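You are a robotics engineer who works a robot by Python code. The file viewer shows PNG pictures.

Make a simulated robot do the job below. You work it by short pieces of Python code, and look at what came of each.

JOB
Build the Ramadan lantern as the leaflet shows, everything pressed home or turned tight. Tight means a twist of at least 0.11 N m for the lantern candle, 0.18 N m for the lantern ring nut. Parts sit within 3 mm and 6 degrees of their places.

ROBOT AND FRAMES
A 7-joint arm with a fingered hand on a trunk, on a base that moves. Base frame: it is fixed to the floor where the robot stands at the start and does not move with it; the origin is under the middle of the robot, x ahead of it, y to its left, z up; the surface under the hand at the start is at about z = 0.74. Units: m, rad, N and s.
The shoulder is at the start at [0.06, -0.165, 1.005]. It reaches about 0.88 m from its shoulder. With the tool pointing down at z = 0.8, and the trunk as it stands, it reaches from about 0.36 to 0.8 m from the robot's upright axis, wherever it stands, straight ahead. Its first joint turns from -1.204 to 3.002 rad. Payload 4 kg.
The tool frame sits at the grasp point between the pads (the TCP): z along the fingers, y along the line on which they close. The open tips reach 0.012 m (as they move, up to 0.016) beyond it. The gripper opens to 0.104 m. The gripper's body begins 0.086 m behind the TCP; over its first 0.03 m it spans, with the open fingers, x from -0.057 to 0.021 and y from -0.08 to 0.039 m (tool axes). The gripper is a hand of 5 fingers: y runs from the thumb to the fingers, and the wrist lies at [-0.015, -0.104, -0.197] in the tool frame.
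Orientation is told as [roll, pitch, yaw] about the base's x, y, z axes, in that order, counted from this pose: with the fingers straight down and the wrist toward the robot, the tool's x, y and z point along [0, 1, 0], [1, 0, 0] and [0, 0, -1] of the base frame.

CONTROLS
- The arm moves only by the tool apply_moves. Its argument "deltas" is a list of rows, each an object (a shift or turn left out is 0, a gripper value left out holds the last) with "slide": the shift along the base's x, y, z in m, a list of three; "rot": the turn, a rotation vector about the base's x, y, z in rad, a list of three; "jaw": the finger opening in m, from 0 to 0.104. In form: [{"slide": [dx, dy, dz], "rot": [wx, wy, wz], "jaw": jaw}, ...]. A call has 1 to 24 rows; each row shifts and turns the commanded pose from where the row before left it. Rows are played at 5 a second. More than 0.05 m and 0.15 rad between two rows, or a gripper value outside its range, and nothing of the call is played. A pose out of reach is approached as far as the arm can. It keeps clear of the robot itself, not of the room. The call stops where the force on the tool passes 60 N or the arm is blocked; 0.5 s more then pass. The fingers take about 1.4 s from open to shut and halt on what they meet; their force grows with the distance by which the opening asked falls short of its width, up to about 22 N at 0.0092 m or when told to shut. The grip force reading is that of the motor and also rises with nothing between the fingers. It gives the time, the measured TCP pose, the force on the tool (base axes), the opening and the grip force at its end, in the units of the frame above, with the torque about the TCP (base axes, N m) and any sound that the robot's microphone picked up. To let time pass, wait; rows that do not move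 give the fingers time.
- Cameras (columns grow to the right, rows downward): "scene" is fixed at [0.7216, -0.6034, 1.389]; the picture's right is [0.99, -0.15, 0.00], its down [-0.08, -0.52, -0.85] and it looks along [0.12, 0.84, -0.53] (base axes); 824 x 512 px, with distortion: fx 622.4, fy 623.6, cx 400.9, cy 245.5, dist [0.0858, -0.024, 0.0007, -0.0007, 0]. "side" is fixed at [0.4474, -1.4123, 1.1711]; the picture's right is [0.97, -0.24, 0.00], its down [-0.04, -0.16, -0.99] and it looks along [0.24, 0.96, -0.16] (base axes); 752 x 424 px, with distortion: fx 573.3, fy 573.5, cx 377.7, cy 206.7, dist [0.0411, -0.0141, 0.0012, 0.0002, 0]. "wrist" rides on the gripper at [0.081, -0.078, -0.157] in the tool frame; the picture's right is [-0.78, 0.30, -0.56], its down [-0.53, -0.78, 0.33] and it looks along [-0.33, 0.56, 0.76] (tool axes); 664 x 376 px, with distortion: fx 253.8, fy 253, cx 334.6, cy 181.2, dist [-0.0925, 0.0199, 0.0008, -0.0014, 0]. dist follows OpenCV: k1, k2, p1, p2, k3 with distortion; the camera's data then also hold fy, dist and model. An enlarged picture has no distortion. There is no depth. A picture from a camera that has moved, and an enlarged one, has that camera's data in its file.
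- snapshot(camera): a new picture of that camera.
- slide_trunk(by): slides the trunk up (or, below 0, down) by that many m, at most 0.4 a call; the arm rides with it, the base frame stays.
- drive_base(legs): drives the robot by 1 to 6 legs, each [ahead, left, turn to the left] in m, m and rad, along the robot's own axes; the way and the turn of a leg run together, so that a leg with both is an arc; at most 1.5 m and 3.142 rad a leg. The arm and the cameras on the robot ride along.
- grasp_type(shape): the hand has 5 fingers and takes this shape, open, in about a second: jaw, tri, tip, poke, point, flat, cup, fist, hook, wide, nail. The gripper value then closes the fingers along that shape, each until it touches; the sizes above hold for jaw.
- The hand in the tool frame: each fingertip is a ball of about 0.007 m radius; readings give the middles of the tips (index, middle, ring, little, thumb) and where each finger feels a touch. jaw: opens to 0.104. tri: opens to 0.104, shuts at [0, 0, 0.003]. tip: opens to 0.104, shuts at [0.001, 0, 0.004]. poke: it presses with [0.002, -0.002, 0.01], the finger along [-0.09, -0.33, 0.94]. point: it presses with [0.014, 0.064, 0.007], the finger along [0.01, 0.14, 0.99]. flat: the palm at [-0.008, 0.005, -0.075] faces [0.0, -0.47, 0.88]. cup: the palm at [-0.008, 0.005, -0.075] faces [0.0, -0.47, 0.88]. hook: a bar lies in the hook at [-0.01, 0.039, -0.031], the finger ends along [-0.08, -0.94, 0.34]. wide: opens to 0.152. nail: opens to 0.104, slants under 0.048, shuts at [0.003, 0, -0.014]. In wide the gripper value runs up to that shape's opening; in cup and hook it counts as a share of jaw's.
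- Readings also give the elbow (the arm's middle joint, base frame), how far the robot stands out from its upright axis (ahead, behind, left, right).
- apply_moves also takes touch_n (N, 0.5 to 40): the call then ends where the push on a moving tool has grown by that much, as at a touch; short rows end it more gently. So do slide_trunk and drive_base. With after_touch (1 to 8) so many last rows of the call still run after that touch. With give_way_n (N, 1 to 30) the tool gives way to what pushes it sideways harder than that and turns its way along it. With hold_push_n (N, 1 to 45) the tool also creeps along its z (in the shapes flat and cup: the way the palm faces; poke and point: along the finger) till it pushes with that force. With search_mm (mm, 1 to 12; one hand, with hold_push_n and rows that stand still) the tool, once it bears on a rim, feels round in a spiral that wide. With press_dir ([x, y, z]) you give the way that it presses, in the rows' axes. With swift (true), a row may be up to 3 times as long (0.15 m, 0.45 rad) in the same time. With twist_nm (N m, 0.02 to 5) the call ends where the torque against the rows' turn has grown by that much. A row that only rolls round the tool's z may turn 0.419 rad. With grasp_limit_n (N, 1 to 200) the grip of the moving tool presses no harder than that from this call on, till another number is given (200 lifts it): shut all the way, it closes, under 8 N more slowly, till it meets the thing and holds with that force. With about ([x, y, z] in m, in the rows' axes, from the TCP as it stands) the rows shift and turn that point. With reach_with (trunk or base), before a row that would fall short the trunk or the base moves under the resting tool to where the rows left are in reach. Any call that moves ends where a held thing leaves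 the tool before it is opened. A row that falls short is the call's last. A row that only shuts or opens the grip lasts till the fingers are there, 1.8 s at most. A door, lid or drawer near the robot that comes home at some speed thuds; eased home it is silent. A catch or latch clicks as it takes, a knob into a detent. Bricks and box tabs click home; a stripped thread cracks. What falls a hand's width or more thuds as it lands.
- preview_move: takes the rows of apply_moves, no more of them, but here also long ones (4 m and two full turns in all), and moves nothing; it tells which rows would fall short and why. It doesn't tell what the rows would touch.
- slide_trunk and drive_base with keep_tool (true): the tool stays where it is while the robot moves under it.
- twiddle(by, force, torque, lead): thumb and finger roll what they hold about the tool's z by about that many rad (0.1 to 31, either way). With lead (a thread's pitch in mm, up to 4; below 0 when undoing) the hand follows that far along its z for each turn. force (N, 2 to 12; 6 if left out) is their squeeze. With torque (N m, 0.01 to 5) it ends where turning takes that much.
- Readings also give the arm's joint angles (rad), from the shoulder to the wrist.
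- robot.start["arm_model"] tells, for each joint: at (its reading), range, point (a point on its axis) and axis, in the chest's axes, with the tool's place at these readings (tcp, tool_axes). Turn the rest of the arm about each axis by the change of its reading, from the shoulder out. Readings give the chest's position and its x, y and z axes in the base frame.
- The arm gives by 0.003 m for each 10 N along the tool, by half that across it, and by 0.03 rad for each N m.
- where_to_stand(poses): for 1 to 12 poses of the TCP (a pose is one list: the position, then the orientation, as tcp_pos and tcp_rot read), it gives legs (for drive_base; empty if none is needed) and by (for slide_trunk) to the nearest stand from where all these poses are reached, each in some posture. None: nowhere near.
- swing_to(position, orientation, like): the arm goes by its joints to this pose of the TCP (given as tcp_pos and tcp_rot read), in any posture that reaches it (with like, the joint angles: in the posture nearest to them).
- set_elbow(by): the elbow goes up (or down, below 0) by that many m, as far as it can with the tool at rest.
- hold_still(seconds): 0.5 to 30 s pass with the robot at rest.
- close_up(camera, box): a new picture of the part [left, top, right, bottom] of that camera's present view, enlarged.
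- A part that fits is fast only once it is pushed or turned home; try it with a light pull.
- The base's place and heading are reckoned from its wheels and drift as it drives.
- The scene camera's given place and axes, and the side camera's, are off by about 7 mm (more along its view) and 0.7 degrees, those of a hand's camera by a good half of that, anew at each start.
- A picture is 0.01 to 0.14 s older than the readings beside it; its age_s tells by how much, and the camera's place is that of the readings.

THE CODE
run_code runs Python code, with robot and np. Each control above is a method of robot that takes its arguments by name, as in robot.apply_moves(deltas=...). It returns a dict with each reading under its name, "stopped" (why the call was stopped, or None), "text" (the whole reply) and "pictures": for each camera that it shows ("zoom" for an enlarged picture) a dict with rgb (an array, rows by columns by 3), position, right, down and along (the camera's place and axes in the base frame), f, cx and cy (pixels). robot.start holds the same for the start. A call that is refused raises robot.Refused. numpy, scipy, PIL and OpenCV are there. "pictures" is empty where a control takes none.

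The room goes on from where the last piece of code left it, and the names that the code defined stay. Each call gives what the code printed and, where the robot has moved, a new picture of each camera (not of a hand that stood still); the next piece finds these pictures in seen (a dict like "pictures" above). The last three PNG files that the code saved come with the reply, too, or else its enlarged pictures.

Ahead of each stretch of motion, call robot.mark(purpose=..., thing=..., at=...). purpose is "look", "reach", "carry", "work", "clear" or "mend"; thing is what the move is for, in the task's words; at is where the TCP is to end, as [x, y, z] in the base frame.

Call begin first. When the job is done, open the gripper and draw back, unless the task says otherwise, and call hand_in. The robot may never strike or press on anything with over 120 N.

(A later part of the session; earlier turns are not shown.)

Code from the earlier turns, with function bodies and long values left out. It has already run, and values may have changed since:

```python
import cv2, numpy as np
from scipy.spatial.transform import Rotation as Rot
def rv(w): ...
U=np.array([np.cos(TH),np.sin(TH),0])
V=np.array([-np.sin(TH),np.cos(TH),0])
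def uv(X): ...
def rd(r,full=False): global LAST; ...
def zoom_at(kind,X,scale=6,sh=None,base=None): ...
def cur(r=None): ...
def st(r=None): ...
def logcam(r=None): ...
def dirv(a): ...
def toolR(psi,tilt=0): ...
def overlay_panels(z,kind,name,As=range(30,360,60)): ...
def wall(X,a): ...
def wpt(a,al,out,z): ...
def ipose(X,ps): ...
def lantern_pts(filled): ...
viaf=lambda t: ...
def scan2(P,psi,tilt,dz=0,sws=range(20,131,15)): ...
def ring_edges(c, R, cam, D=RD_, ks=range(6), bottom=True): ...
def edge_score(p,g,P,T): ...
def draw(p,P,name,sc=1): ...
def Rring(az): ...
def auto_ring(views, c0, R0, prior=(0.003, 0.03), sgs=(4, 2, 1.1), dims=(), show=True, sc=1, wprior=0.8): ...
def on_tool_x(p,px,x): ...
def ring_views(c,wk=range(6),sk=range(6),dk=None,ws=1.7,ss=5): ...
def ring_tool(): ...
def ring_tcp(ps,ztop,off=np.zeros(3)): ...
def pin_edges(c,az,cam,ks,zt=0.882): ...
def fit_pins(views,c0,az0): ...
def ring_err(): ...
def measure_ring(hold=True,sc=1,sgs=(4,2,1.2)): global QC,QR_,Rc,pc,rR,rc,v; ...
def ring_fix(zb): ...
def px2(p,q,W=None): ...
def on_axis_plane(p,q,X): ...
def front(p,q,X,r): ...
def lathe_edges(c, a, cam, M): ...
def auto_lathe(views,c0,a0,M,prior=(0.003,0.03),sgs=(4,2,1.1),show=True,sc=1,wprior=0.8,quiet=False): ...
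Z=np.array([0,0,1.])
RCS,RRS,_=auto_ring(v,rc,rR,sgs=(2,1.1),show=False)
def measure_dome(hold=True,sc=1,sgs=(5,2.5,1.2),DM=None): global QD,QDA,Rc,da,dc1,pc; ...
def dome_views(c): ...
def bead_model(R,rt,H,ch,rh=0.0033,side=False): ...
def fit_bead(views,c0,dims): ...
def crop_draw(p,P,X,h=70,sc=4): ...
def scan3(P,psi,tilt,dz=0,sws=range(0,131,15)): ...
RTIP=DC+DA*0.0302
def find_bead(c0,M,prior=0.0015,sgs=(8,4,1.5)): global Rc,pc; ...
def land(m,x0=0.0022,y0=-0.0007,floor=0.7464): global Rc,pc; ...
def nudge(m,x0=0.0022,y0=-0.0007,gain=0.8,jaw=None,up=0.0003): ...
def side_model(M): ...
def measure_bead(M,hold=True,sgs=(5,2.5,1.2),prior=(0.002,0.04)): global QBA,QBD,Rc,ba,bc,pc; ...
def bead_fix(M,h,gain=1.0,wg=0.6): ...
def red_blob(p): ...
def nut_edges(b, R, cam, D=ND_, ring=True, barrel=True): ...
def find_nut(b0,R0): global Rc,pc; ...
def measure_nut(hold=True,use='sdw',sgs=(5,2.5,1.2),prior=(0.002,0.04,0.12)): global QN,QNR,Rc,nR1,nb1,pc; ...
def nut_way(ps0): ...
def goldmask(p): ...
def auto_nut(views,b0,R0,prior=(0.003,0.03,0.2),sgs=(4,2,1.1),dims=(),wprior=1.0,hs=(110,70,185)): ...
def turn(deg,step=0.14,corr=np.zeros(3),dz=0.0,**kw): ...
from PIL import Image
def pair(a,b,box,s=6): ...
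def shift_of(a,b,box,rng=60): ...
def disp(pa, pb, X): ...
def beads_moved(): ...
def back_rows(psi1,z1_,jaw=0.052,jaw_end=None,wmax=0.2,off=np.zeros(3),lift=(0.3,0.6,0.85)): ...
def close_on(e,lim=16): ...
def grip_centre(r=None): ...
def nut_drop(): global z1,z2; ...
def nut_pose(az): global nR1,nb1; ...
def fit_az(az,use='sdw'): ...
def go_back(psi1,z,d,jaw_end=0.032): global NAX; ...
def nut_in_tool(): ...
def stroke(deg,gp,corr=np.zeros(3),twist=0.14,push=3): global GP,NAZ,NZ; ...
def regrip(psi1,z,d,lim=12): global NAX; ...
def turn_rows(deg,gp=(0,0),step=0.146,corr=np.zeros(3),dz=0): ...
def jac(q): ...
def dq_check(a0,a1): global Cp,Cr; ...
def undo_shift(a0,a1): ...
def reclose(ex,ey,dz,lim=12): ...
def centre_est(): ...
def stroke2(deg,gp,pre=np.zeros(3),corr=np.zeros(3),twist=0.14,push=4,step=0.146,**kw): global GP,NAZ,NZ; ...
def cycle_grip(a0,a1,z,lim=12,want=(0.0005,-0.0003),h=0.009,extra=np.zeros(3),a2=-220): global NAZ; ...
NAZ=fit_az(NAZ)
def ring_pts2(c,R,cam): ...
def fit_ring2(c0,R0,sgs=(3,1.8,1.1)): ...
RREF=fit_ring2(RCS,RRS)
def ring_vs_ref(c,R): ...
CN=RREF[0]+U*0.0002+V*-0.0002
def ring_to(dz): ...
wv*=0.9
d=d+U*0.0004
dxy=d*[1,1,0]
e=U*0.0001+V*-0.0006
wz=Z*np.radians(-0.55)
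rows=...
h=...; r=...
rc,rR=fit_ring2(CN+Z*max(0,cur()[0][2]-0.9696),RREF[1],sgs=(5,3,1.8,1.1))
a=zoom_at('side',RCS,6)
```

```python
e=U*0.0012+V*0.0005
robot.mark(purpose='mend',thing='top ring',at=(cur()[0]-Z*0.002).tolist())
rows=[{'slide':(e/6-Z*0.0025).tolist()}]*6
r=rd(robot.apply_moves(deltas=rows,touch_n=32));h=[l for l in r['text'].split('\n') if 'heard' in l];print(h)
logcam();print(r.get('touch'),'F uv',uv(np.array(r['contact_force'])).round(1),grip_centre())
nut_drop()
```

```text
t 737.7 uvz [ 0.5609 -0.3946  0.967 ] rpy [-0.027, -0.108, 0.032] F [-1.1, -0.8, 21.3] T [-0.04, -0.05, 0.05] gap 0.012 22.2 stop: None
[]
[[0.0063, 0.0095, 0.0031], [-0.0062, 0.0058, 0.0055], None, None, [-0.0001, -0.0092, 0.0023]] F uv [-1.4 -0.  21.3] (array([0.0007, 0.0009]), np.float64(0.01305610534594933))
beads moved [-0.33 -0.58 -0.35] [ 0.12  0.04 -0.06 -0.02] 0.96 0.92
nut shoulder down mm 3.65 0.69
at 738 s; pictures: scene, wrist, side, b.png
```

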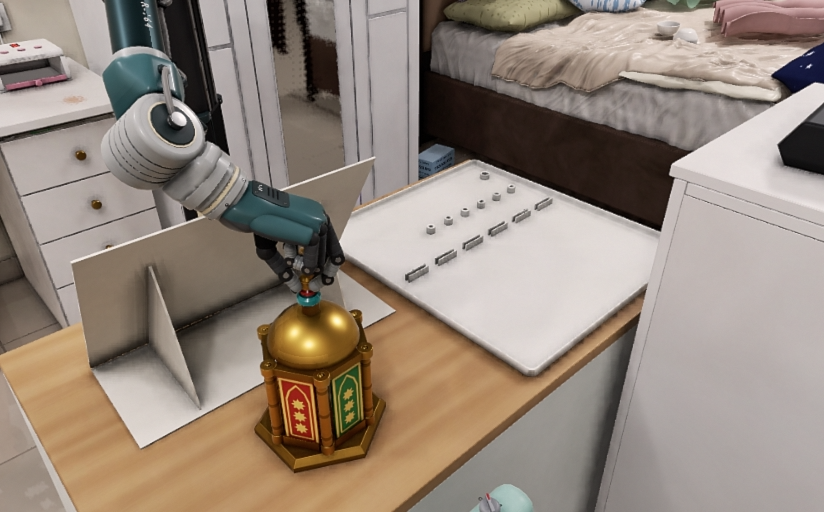

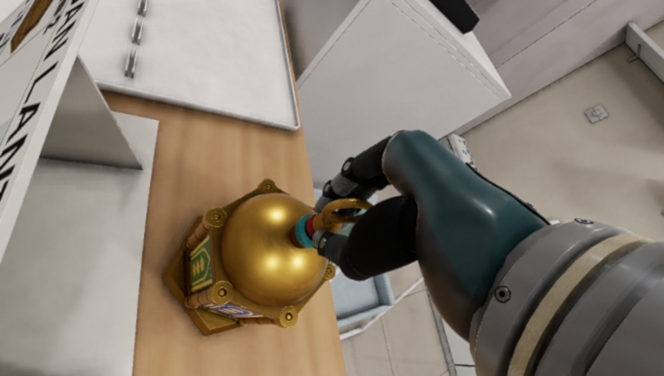

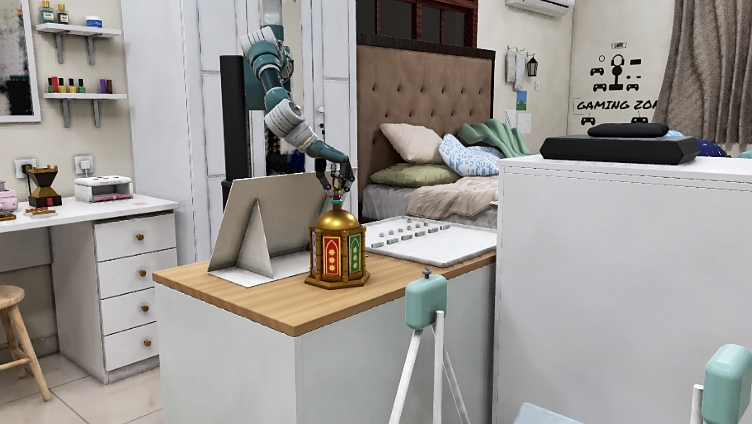

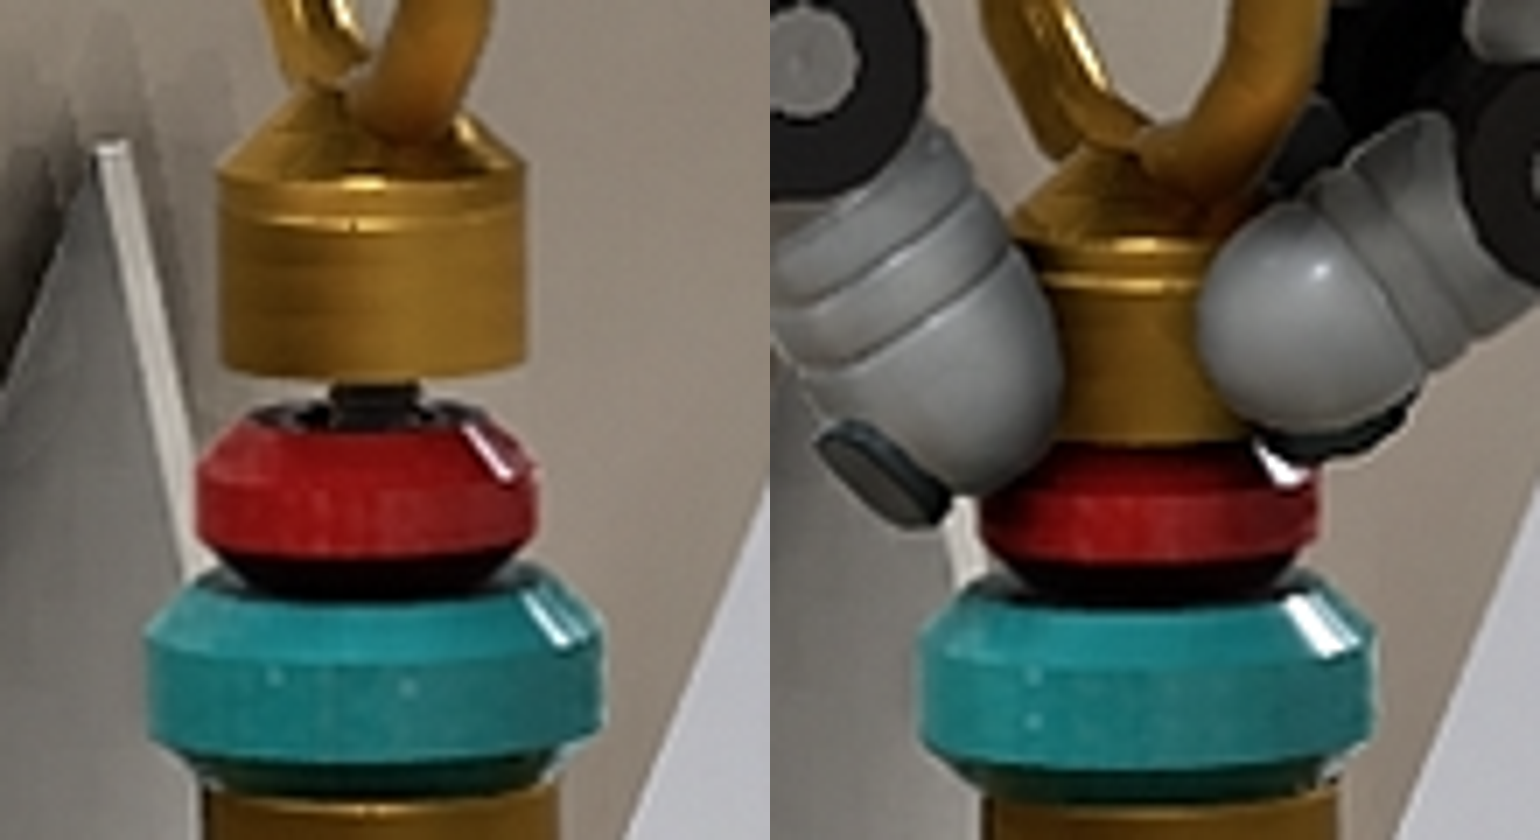

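```python
p,R=cur();wv=Rot.from_matrix(toolR(-34)@R.T).as_rotvec();print(np.degrees(uv(wv)))
robot.mark(purpose='reach',thing='lantern ring nut',at=(p+Z*0.007).tolist())
rows=[{'slide':[0,0,0.003]},{'slide':[0,0,0.0045]},{'slide':[0,0,0.0035]},{'slide':[0,0,0.001],'jaw':0.029},{'slide':[0,0,0.003],'rot':(wv*0.3).tolist()},{'slide':[0,0,0.0025],'rot':(wv*0.45).tolist()},{'slide':[0,0,0.001],'rot':(wv*0.25).tolist()}]
r=rd(robot.apply_moves(deltas=rows));st();print([l for l in r['text'].split('\n') if 'heard' in l],r['fingertips'],r.get('touch'));logcam()
NZ=0.9605;nut_drop();NAZ=fit_az(NAZ);c=centre_est();dq_check(-34,-220)
```

```text
[ 3.0355  1.8239 -1.509 ]
t 739.6 uvz [ 0.5642 -0.3943  0.9735] rpy [0.005, -0.046, 0.01] F [0.3, 0.1, 0.4] T [0.03, 0.01, 0.03] gap 0.0285 0.0 stop: None
   psi -33.6 sw 24 q [ 0.229  1.721 -1.395  0.899  0.344  0.96   1.22 ] elbow [ 0.5746 -0.1007  1.3554] chest z 1.3226 leaflet cam 0.097
[] [[0.0097, 0.0214, 0.004], [-0.0084, 0.0214, 0.0031], [-0.0243, -0.0069, -0.0592], [-0.0362, -0.0091, -0.0647], [0.0007, -0.0224, 0.003]] None
beads moved [ 0.15  0.17 -0.25] [ 0.13  0.05 -0.06 -0.02] 0.94 0.95
nut shoulder down mm 3.52 0.89
nut underside [ 0.5623 -0.394   0.9605] az -103.5 lean uv [0.3 0. ] match [0.66, 0.77, 0.61] wrist off [ 0.5  0.5 -0.2]
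   in tool [-0.0008 -0.0006  0.0124] axis [ 0.005   0.0492 -0.9988] yaw 159.7 | underside - rod tip mm [ 0.  -0.2 -8. ]
nut axis in tool mm [ 0.3 -0.   3.6]
max dq 0.17 margin 0.26 [ 1.    1.34 -1.41  0.73  1.34 -1.75  2.44]
at 740 s; pictures: scene, wrist, side, b.png, a.png
```

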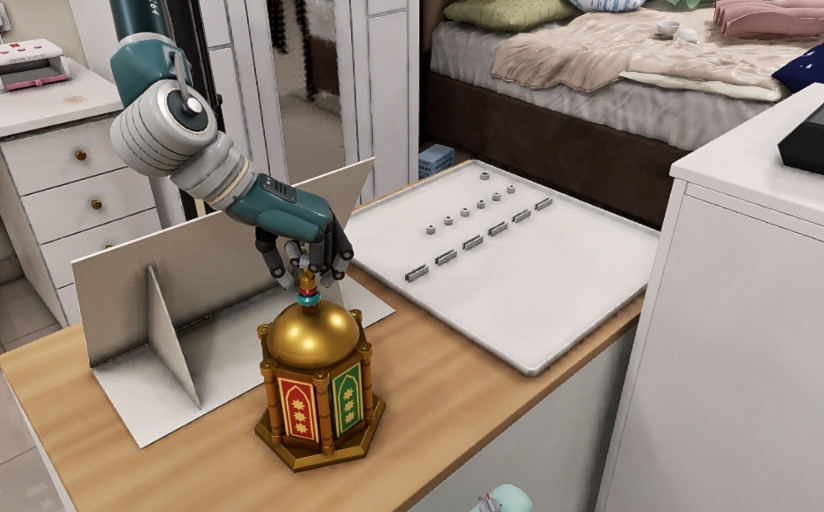

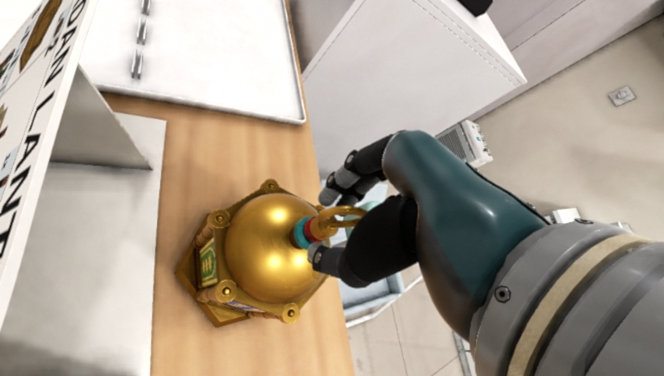

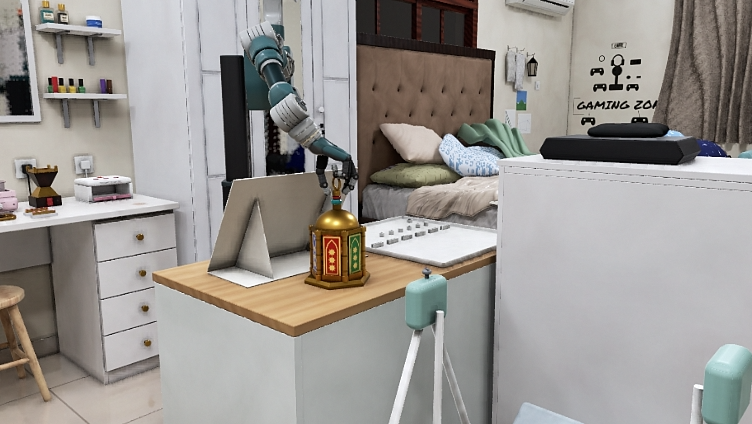

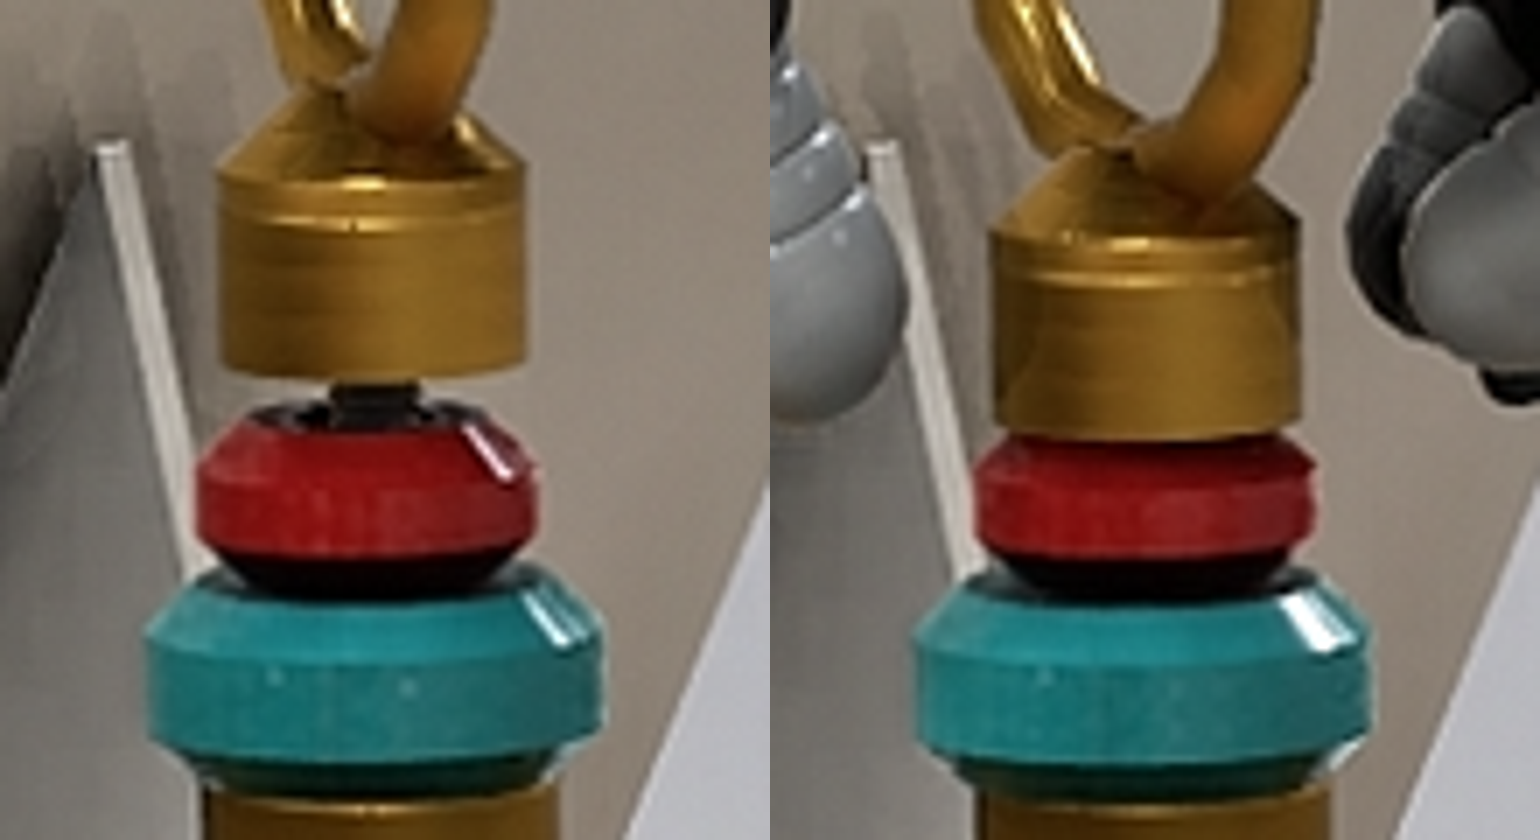

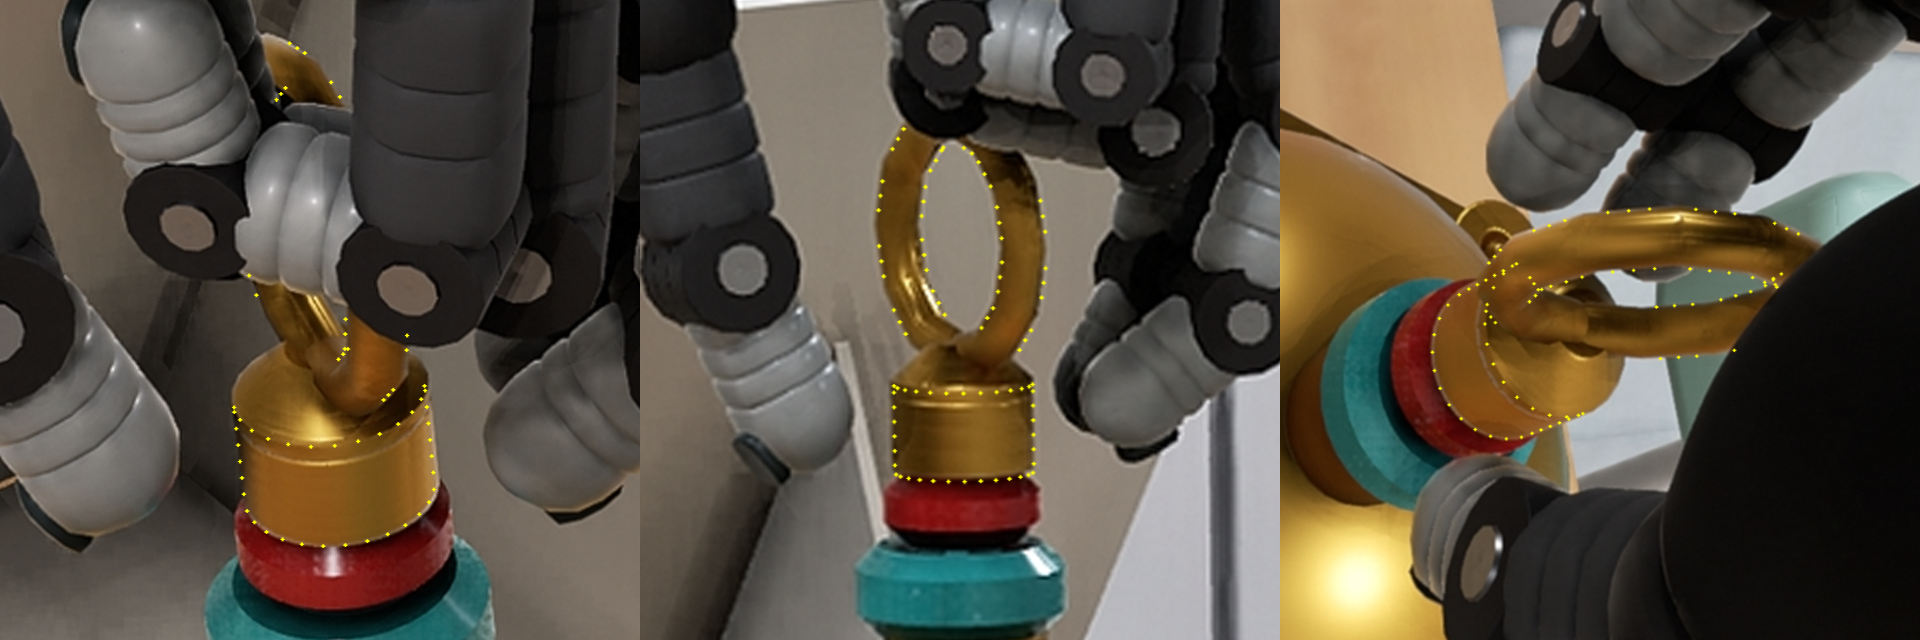

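```python
e=cur()[1]@np.array([0.0007,0,0]);e[2]=0.0007
rows=[{'slide':e.tolist(),'jaw':0.024},{'jaw':0.0}]
r=rd(robot.apply_moves(deltas=rows,grasp_limit_n=22));print([l for l in r['text'].split('\n') if 'heard' in l],r.get('touch'),'F tool',(cur()[1].T@np.array(r['contact_force'])).round(1),grip_centre());logcam()
nut_drop();NAZ=fit_az(NAZ);c=centre_est()
```

```text
t 741.8 uvz [ 0.5641 -0.3921  0.9705] rpy [0.003, -0.046, 0.008] F [0.5, 0.1, 0.9] T [0.0, -0.02, 0.01] gap 0.01 18.7 stop: None
[] [[0.0056, 0.0081, 0.0021], [-0.0053, 0.0089, 0.0053], None, None, [-0.0003, -0.0086, 0.0012]] F tool [ 0.1  0.5 -0.9] (array([-0.0008,  0.0006]), np.float64(0.01370786823044962))
beads moved [ 0.74 -0.05  0.31] [ 0.34  0.12 -0.16 -0.05] 0.96 0.95
nut shoulder down mm 2.91 0.87
nut underside [ 0.5625 -0.3946  0.9612] az -103.0 lean uv [0.1 0. ] match [0.61, 0.76, 0.4] wrist off [-0.5  0.5 -0.6]
   in tool [-0.0019 -0.001   0.0097] axis [ 0.0016  0.0477 -0.9989] yaw 159.2 | underside - rod tip mm [ 0.3 -0.8 -7.3]
nut axis in tool mm [-1.4 -1.3  1.3]
at 742 s; pictures: scene, wrist, side, b.png, a.png
```

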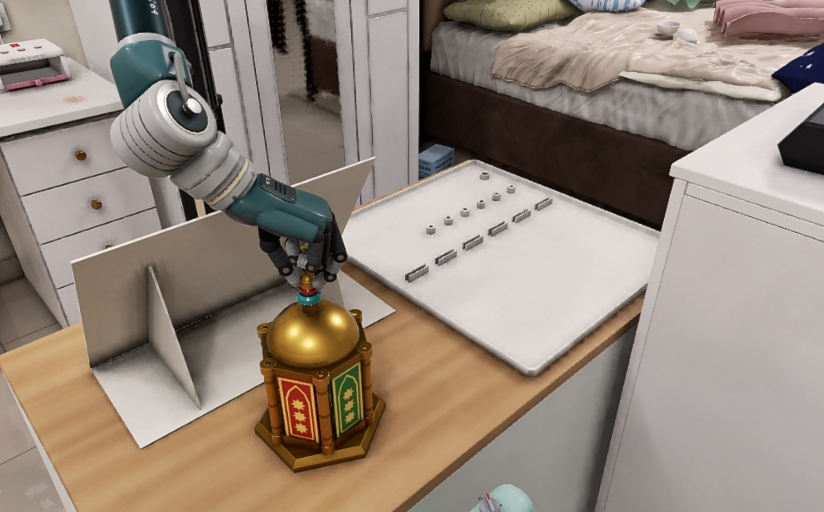

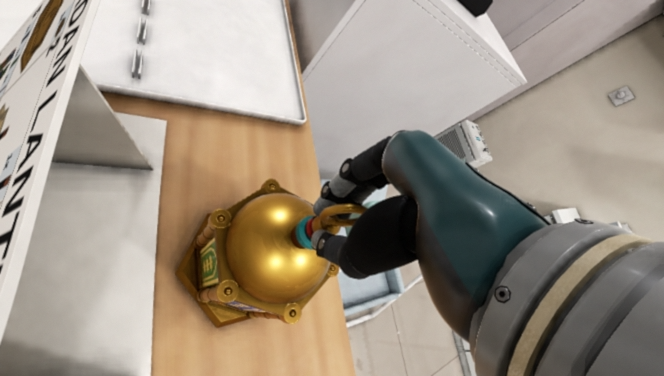

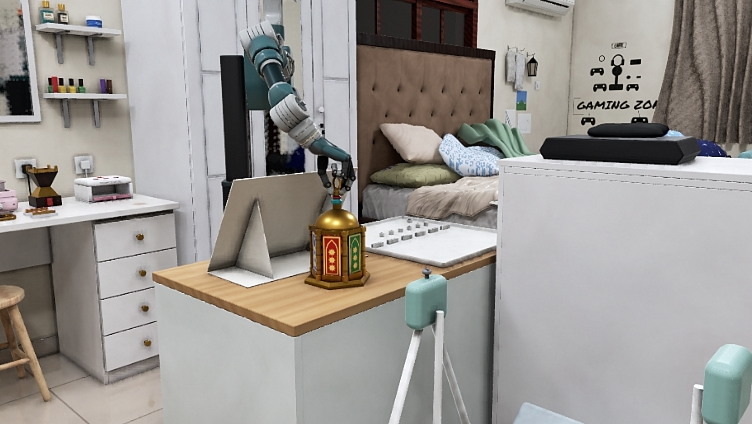

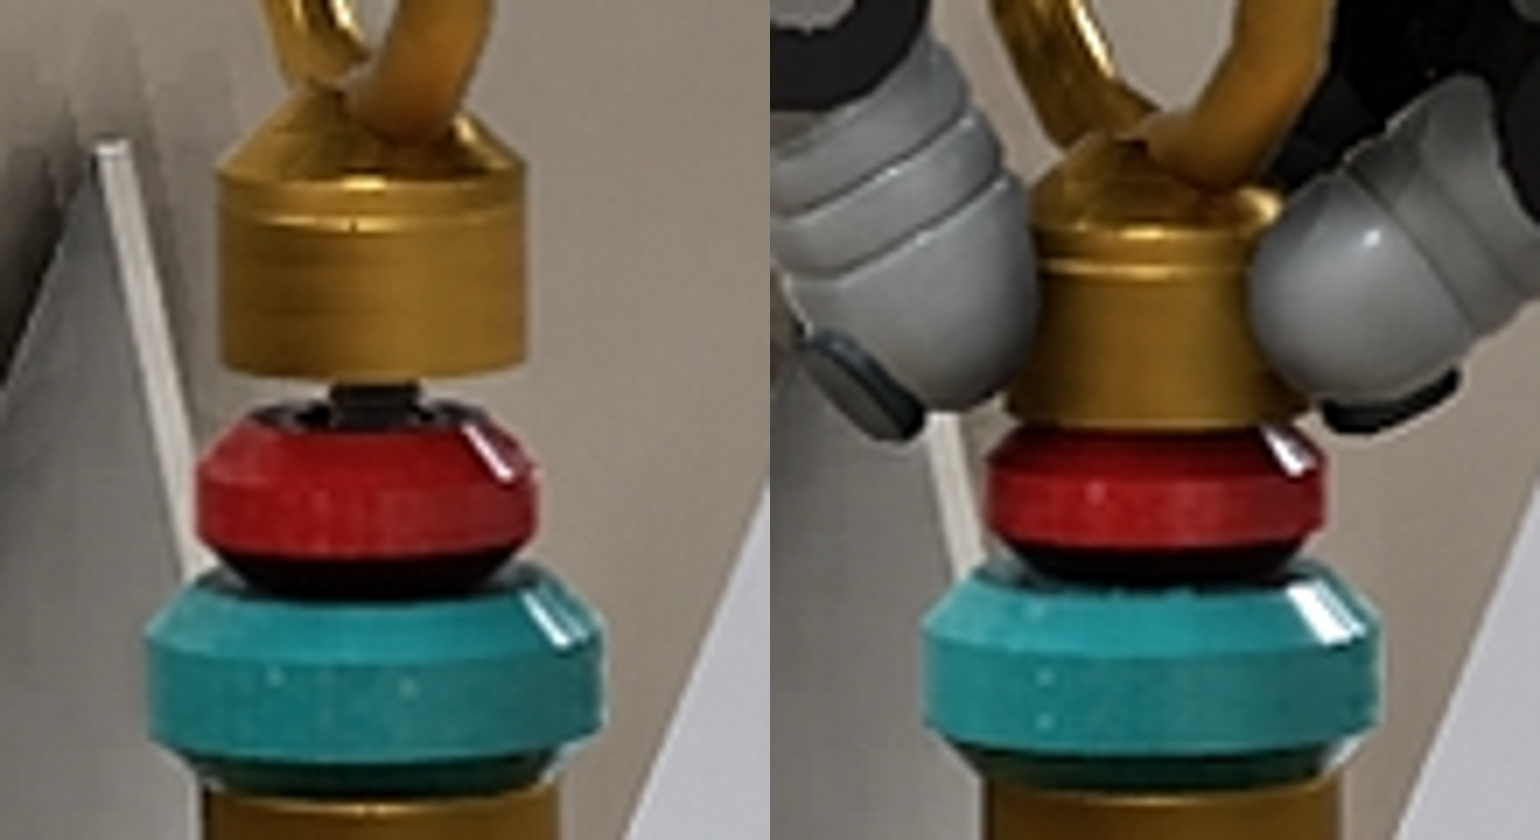

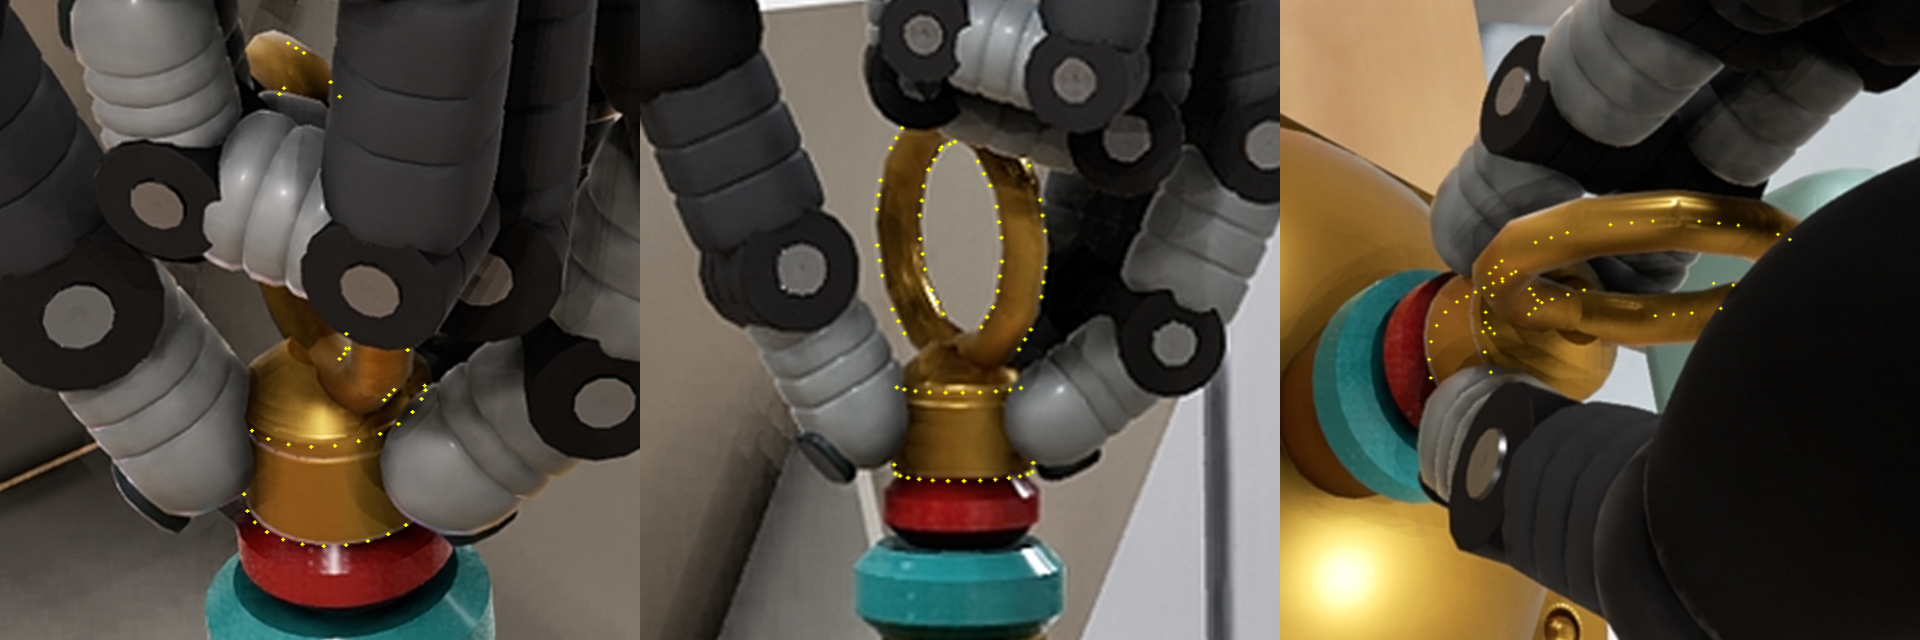

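```python
r=stroke2(-118,(-0.0005,0.0004),pre=U*-0.0006,push=4,twist=0.22,step=0.09)
print(r['text'])
```

```text
t 748.6 uvz [ 0.5629 -0.3945  0.9699] rpy [-0.003, -0.058, -2.018] F [0.4, -4.3, 0.6] T [-0.2, 0.27, 0.03] gap 0.0111 22.1 stop: stopped in row 24: the torque grew by the amount asked; the commanded pose is now the measured one
   psi -149.8 sw 56 q [ 0.873  1.761 -1.532  1.51   0.937 -1.082  1.995] elbow [ 0.5548 -0.0764  1.352 ] chest z 1.3219 leaflet hand 0.101
["joints allow a turn about the tool's z of: [1.571, -1.047]"] [None, [-0.0104, 0.0082, 0.0032], None, None, [0.0042, -0.011, -0.0196]] (array([-0.0094, -0.0114]), np.float64(0.022214371702859562)) F tool [ 2.2  3.7 -0.4]
beads moved [-3.83  4.25  4.39] [ 0.5   0.18 -0.23 -0.08] 0.74 0.73
nut shoulder down mm 2.53 0.65
nut underside [ 0.5621 -0.3943  0.9605] az -33.9 lean uv [0. 0.] match [0.62, 0.43, 0.51] wrist off [ 0.   0.2 -0. ]
   in tool [-0.0005 -0.0023  0.0091] axis [-0.0028  0.06   -0.9982] yaw -26.0 | underside - rod tip mm [-0.2 -0.5 -8. ]
time: 748.6
tcp_pos: [0.6873, -0.0099, 0.9699]
tcp_rot: [-0.003, -0.058, -2.018]
contact_force: [0.4, -4.3, 0.6]
torque: [-0.2, 0.27, 0.03]
finger_gap: 0.0111
finger_force: 22.1
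shape: tri
fingertips: [[0.0062, 0.0044, 0.001], [-0.0119, 0.0107, 0.0031], [-0.0257, -0.0048, -0.0658], [-0.0367, -0.0053, -0.0705], [0.0107, -0.002, -0.0026]]
touch: [-, [-0.0104, 0.0082, 0.0032], -, -, [0.0042, -0.011, -0.0196]]
joint angles: [0.873, 1.761, -1.532, 1.51, 0.937, -1.082, 1.995]
elbow: [0.5018, 0.2487, 1.352]
joints allow a turn about the tool's z of: [1.571, -1.047]
trunk travel left (down, up): [-0.817, 0.093]
robot x, y, heading: [0.5623, 0.7447, -0.174]
stands out: [0.319, 0.24, 0.24, 0.771]
chest position: [0.564, 0.7376, 1.3219]
chest axes: [[0.985, -0.1727, -0.0006], [0.1727, 0.985, 0.0057], [-0.0004, -0.0057, 1.0]]
stopped in row 24: the torque grew by the amount asked; the commanded pose is now the measured one
at 749 s; pictures: scene, wrist, side, b.png, a.png
```

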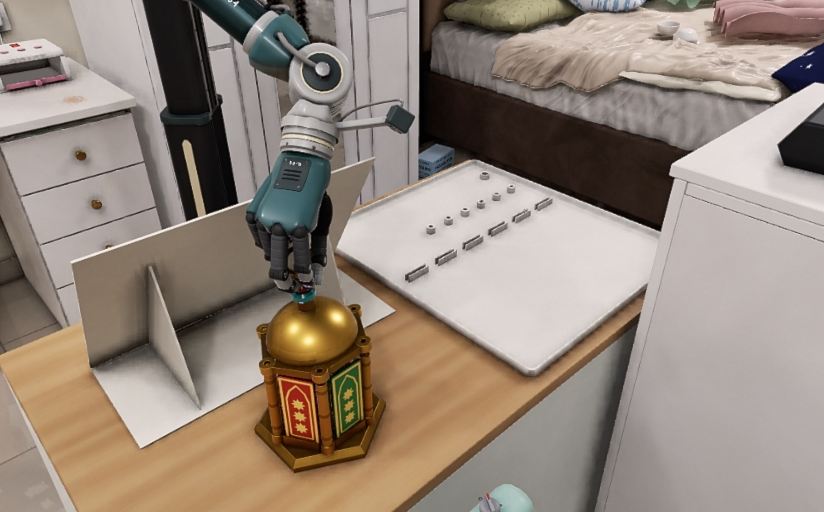

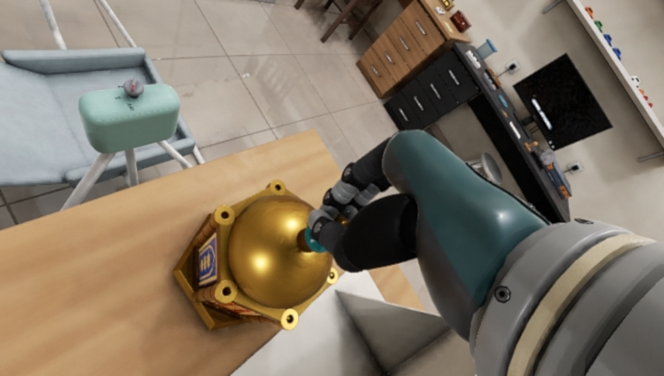

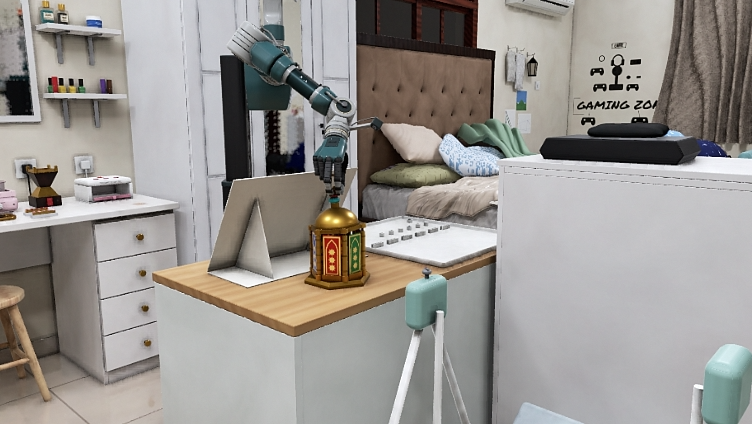

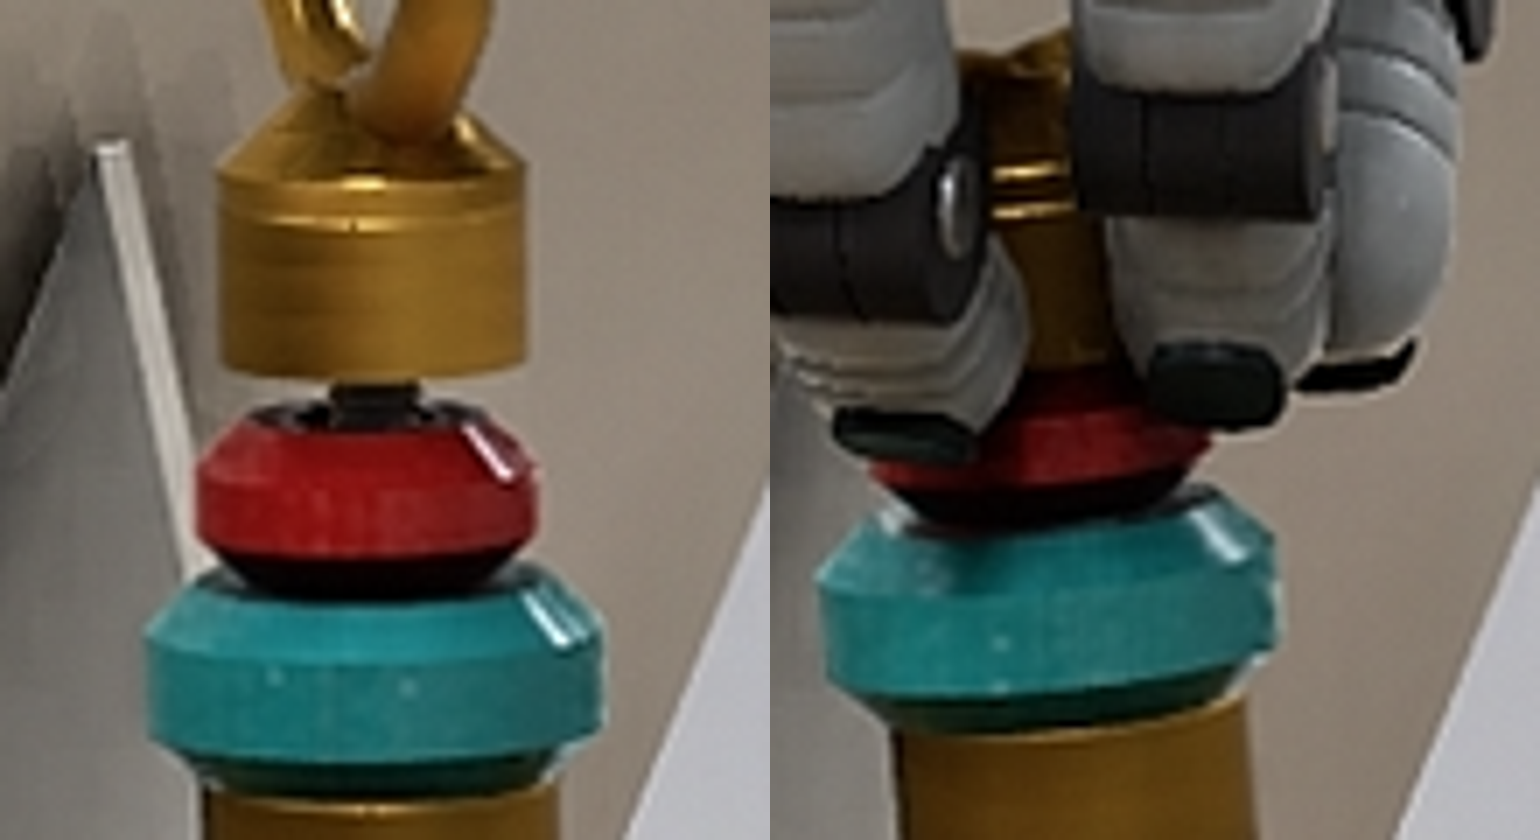

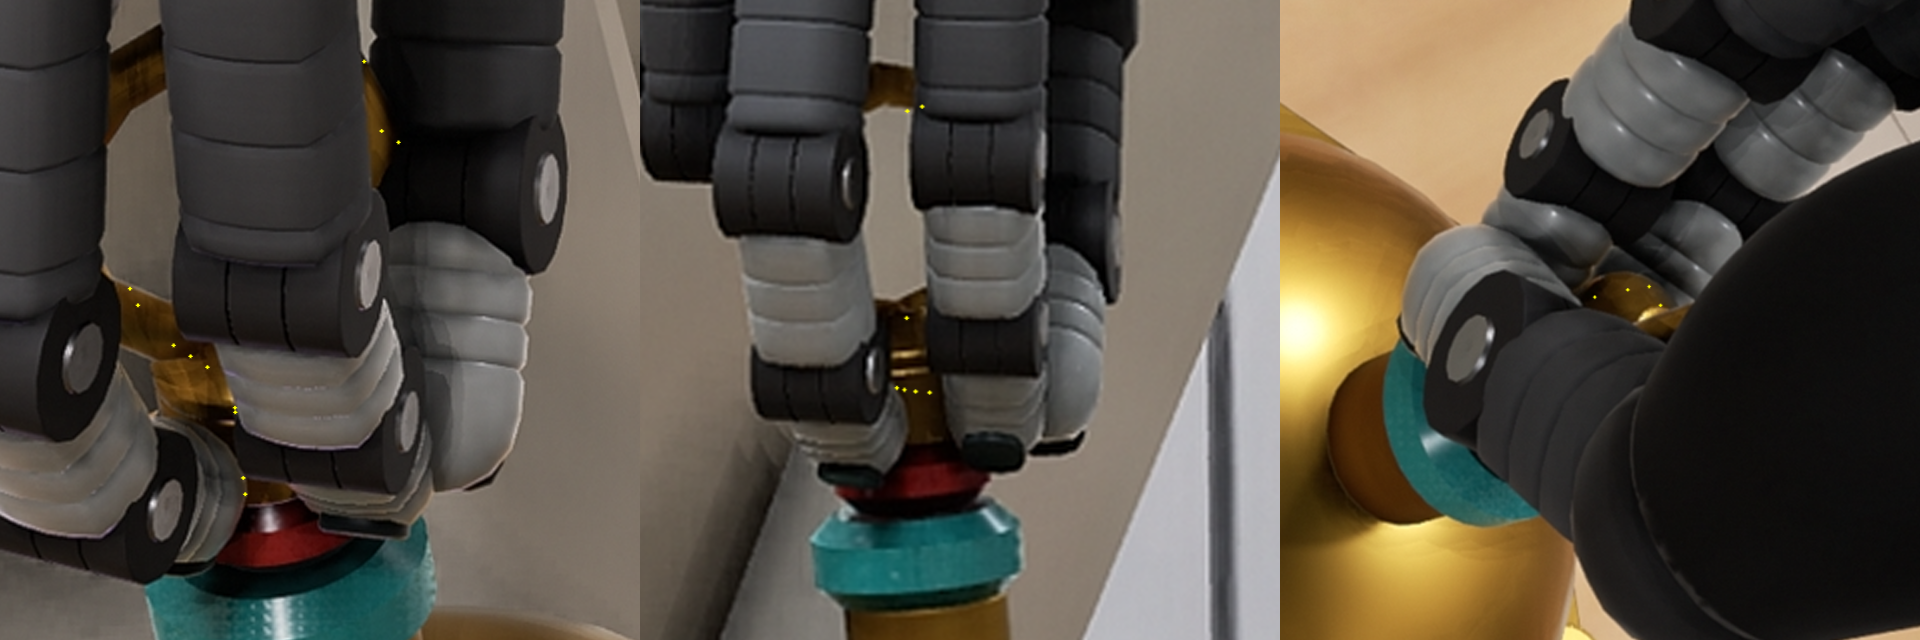

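```python
a=zoom_at('side',RCS+Z*0.04,4.2);b=zoom_at('scene',RCS+Z*0.04,3.2)
rc,rR=fit_ring2(CN+Z*0.0045,rv(dirv(45)*np.radians(-4))@RREF[1],sgs=(6,4,2.5,1.2));ring_vs_ref(rc,rR)
Image.fromarray(a['rgb']).crop((200,0,560,424)).resize((1080,1272),Image.BICUBIC).save('b.png');Image.fromarray(b['rgb']).crop((180,0,640,512)).resize((1150,1280),Image.BICUBIC).save('c.png')
```

```text
ring [ 0.5619 -0.3928  0.8864] az -119.91 lean [-2.75  3.17] match [0.75, 0.72, 0.65] wrist off [ 0.2 -0.  -0.5]
{0: [0.5, -0.1, 8.2], 60: [0.9, -0.0, 3.8], 120: [1.0, 0.3, 0.6], 180: [0.6, 0.5, 1.7], 240: [0.2, 0.4, 6.1], 300: [0.1, 0.1, 9.4]}
at 749 s; pictures: a.png, b.png, c.png
```

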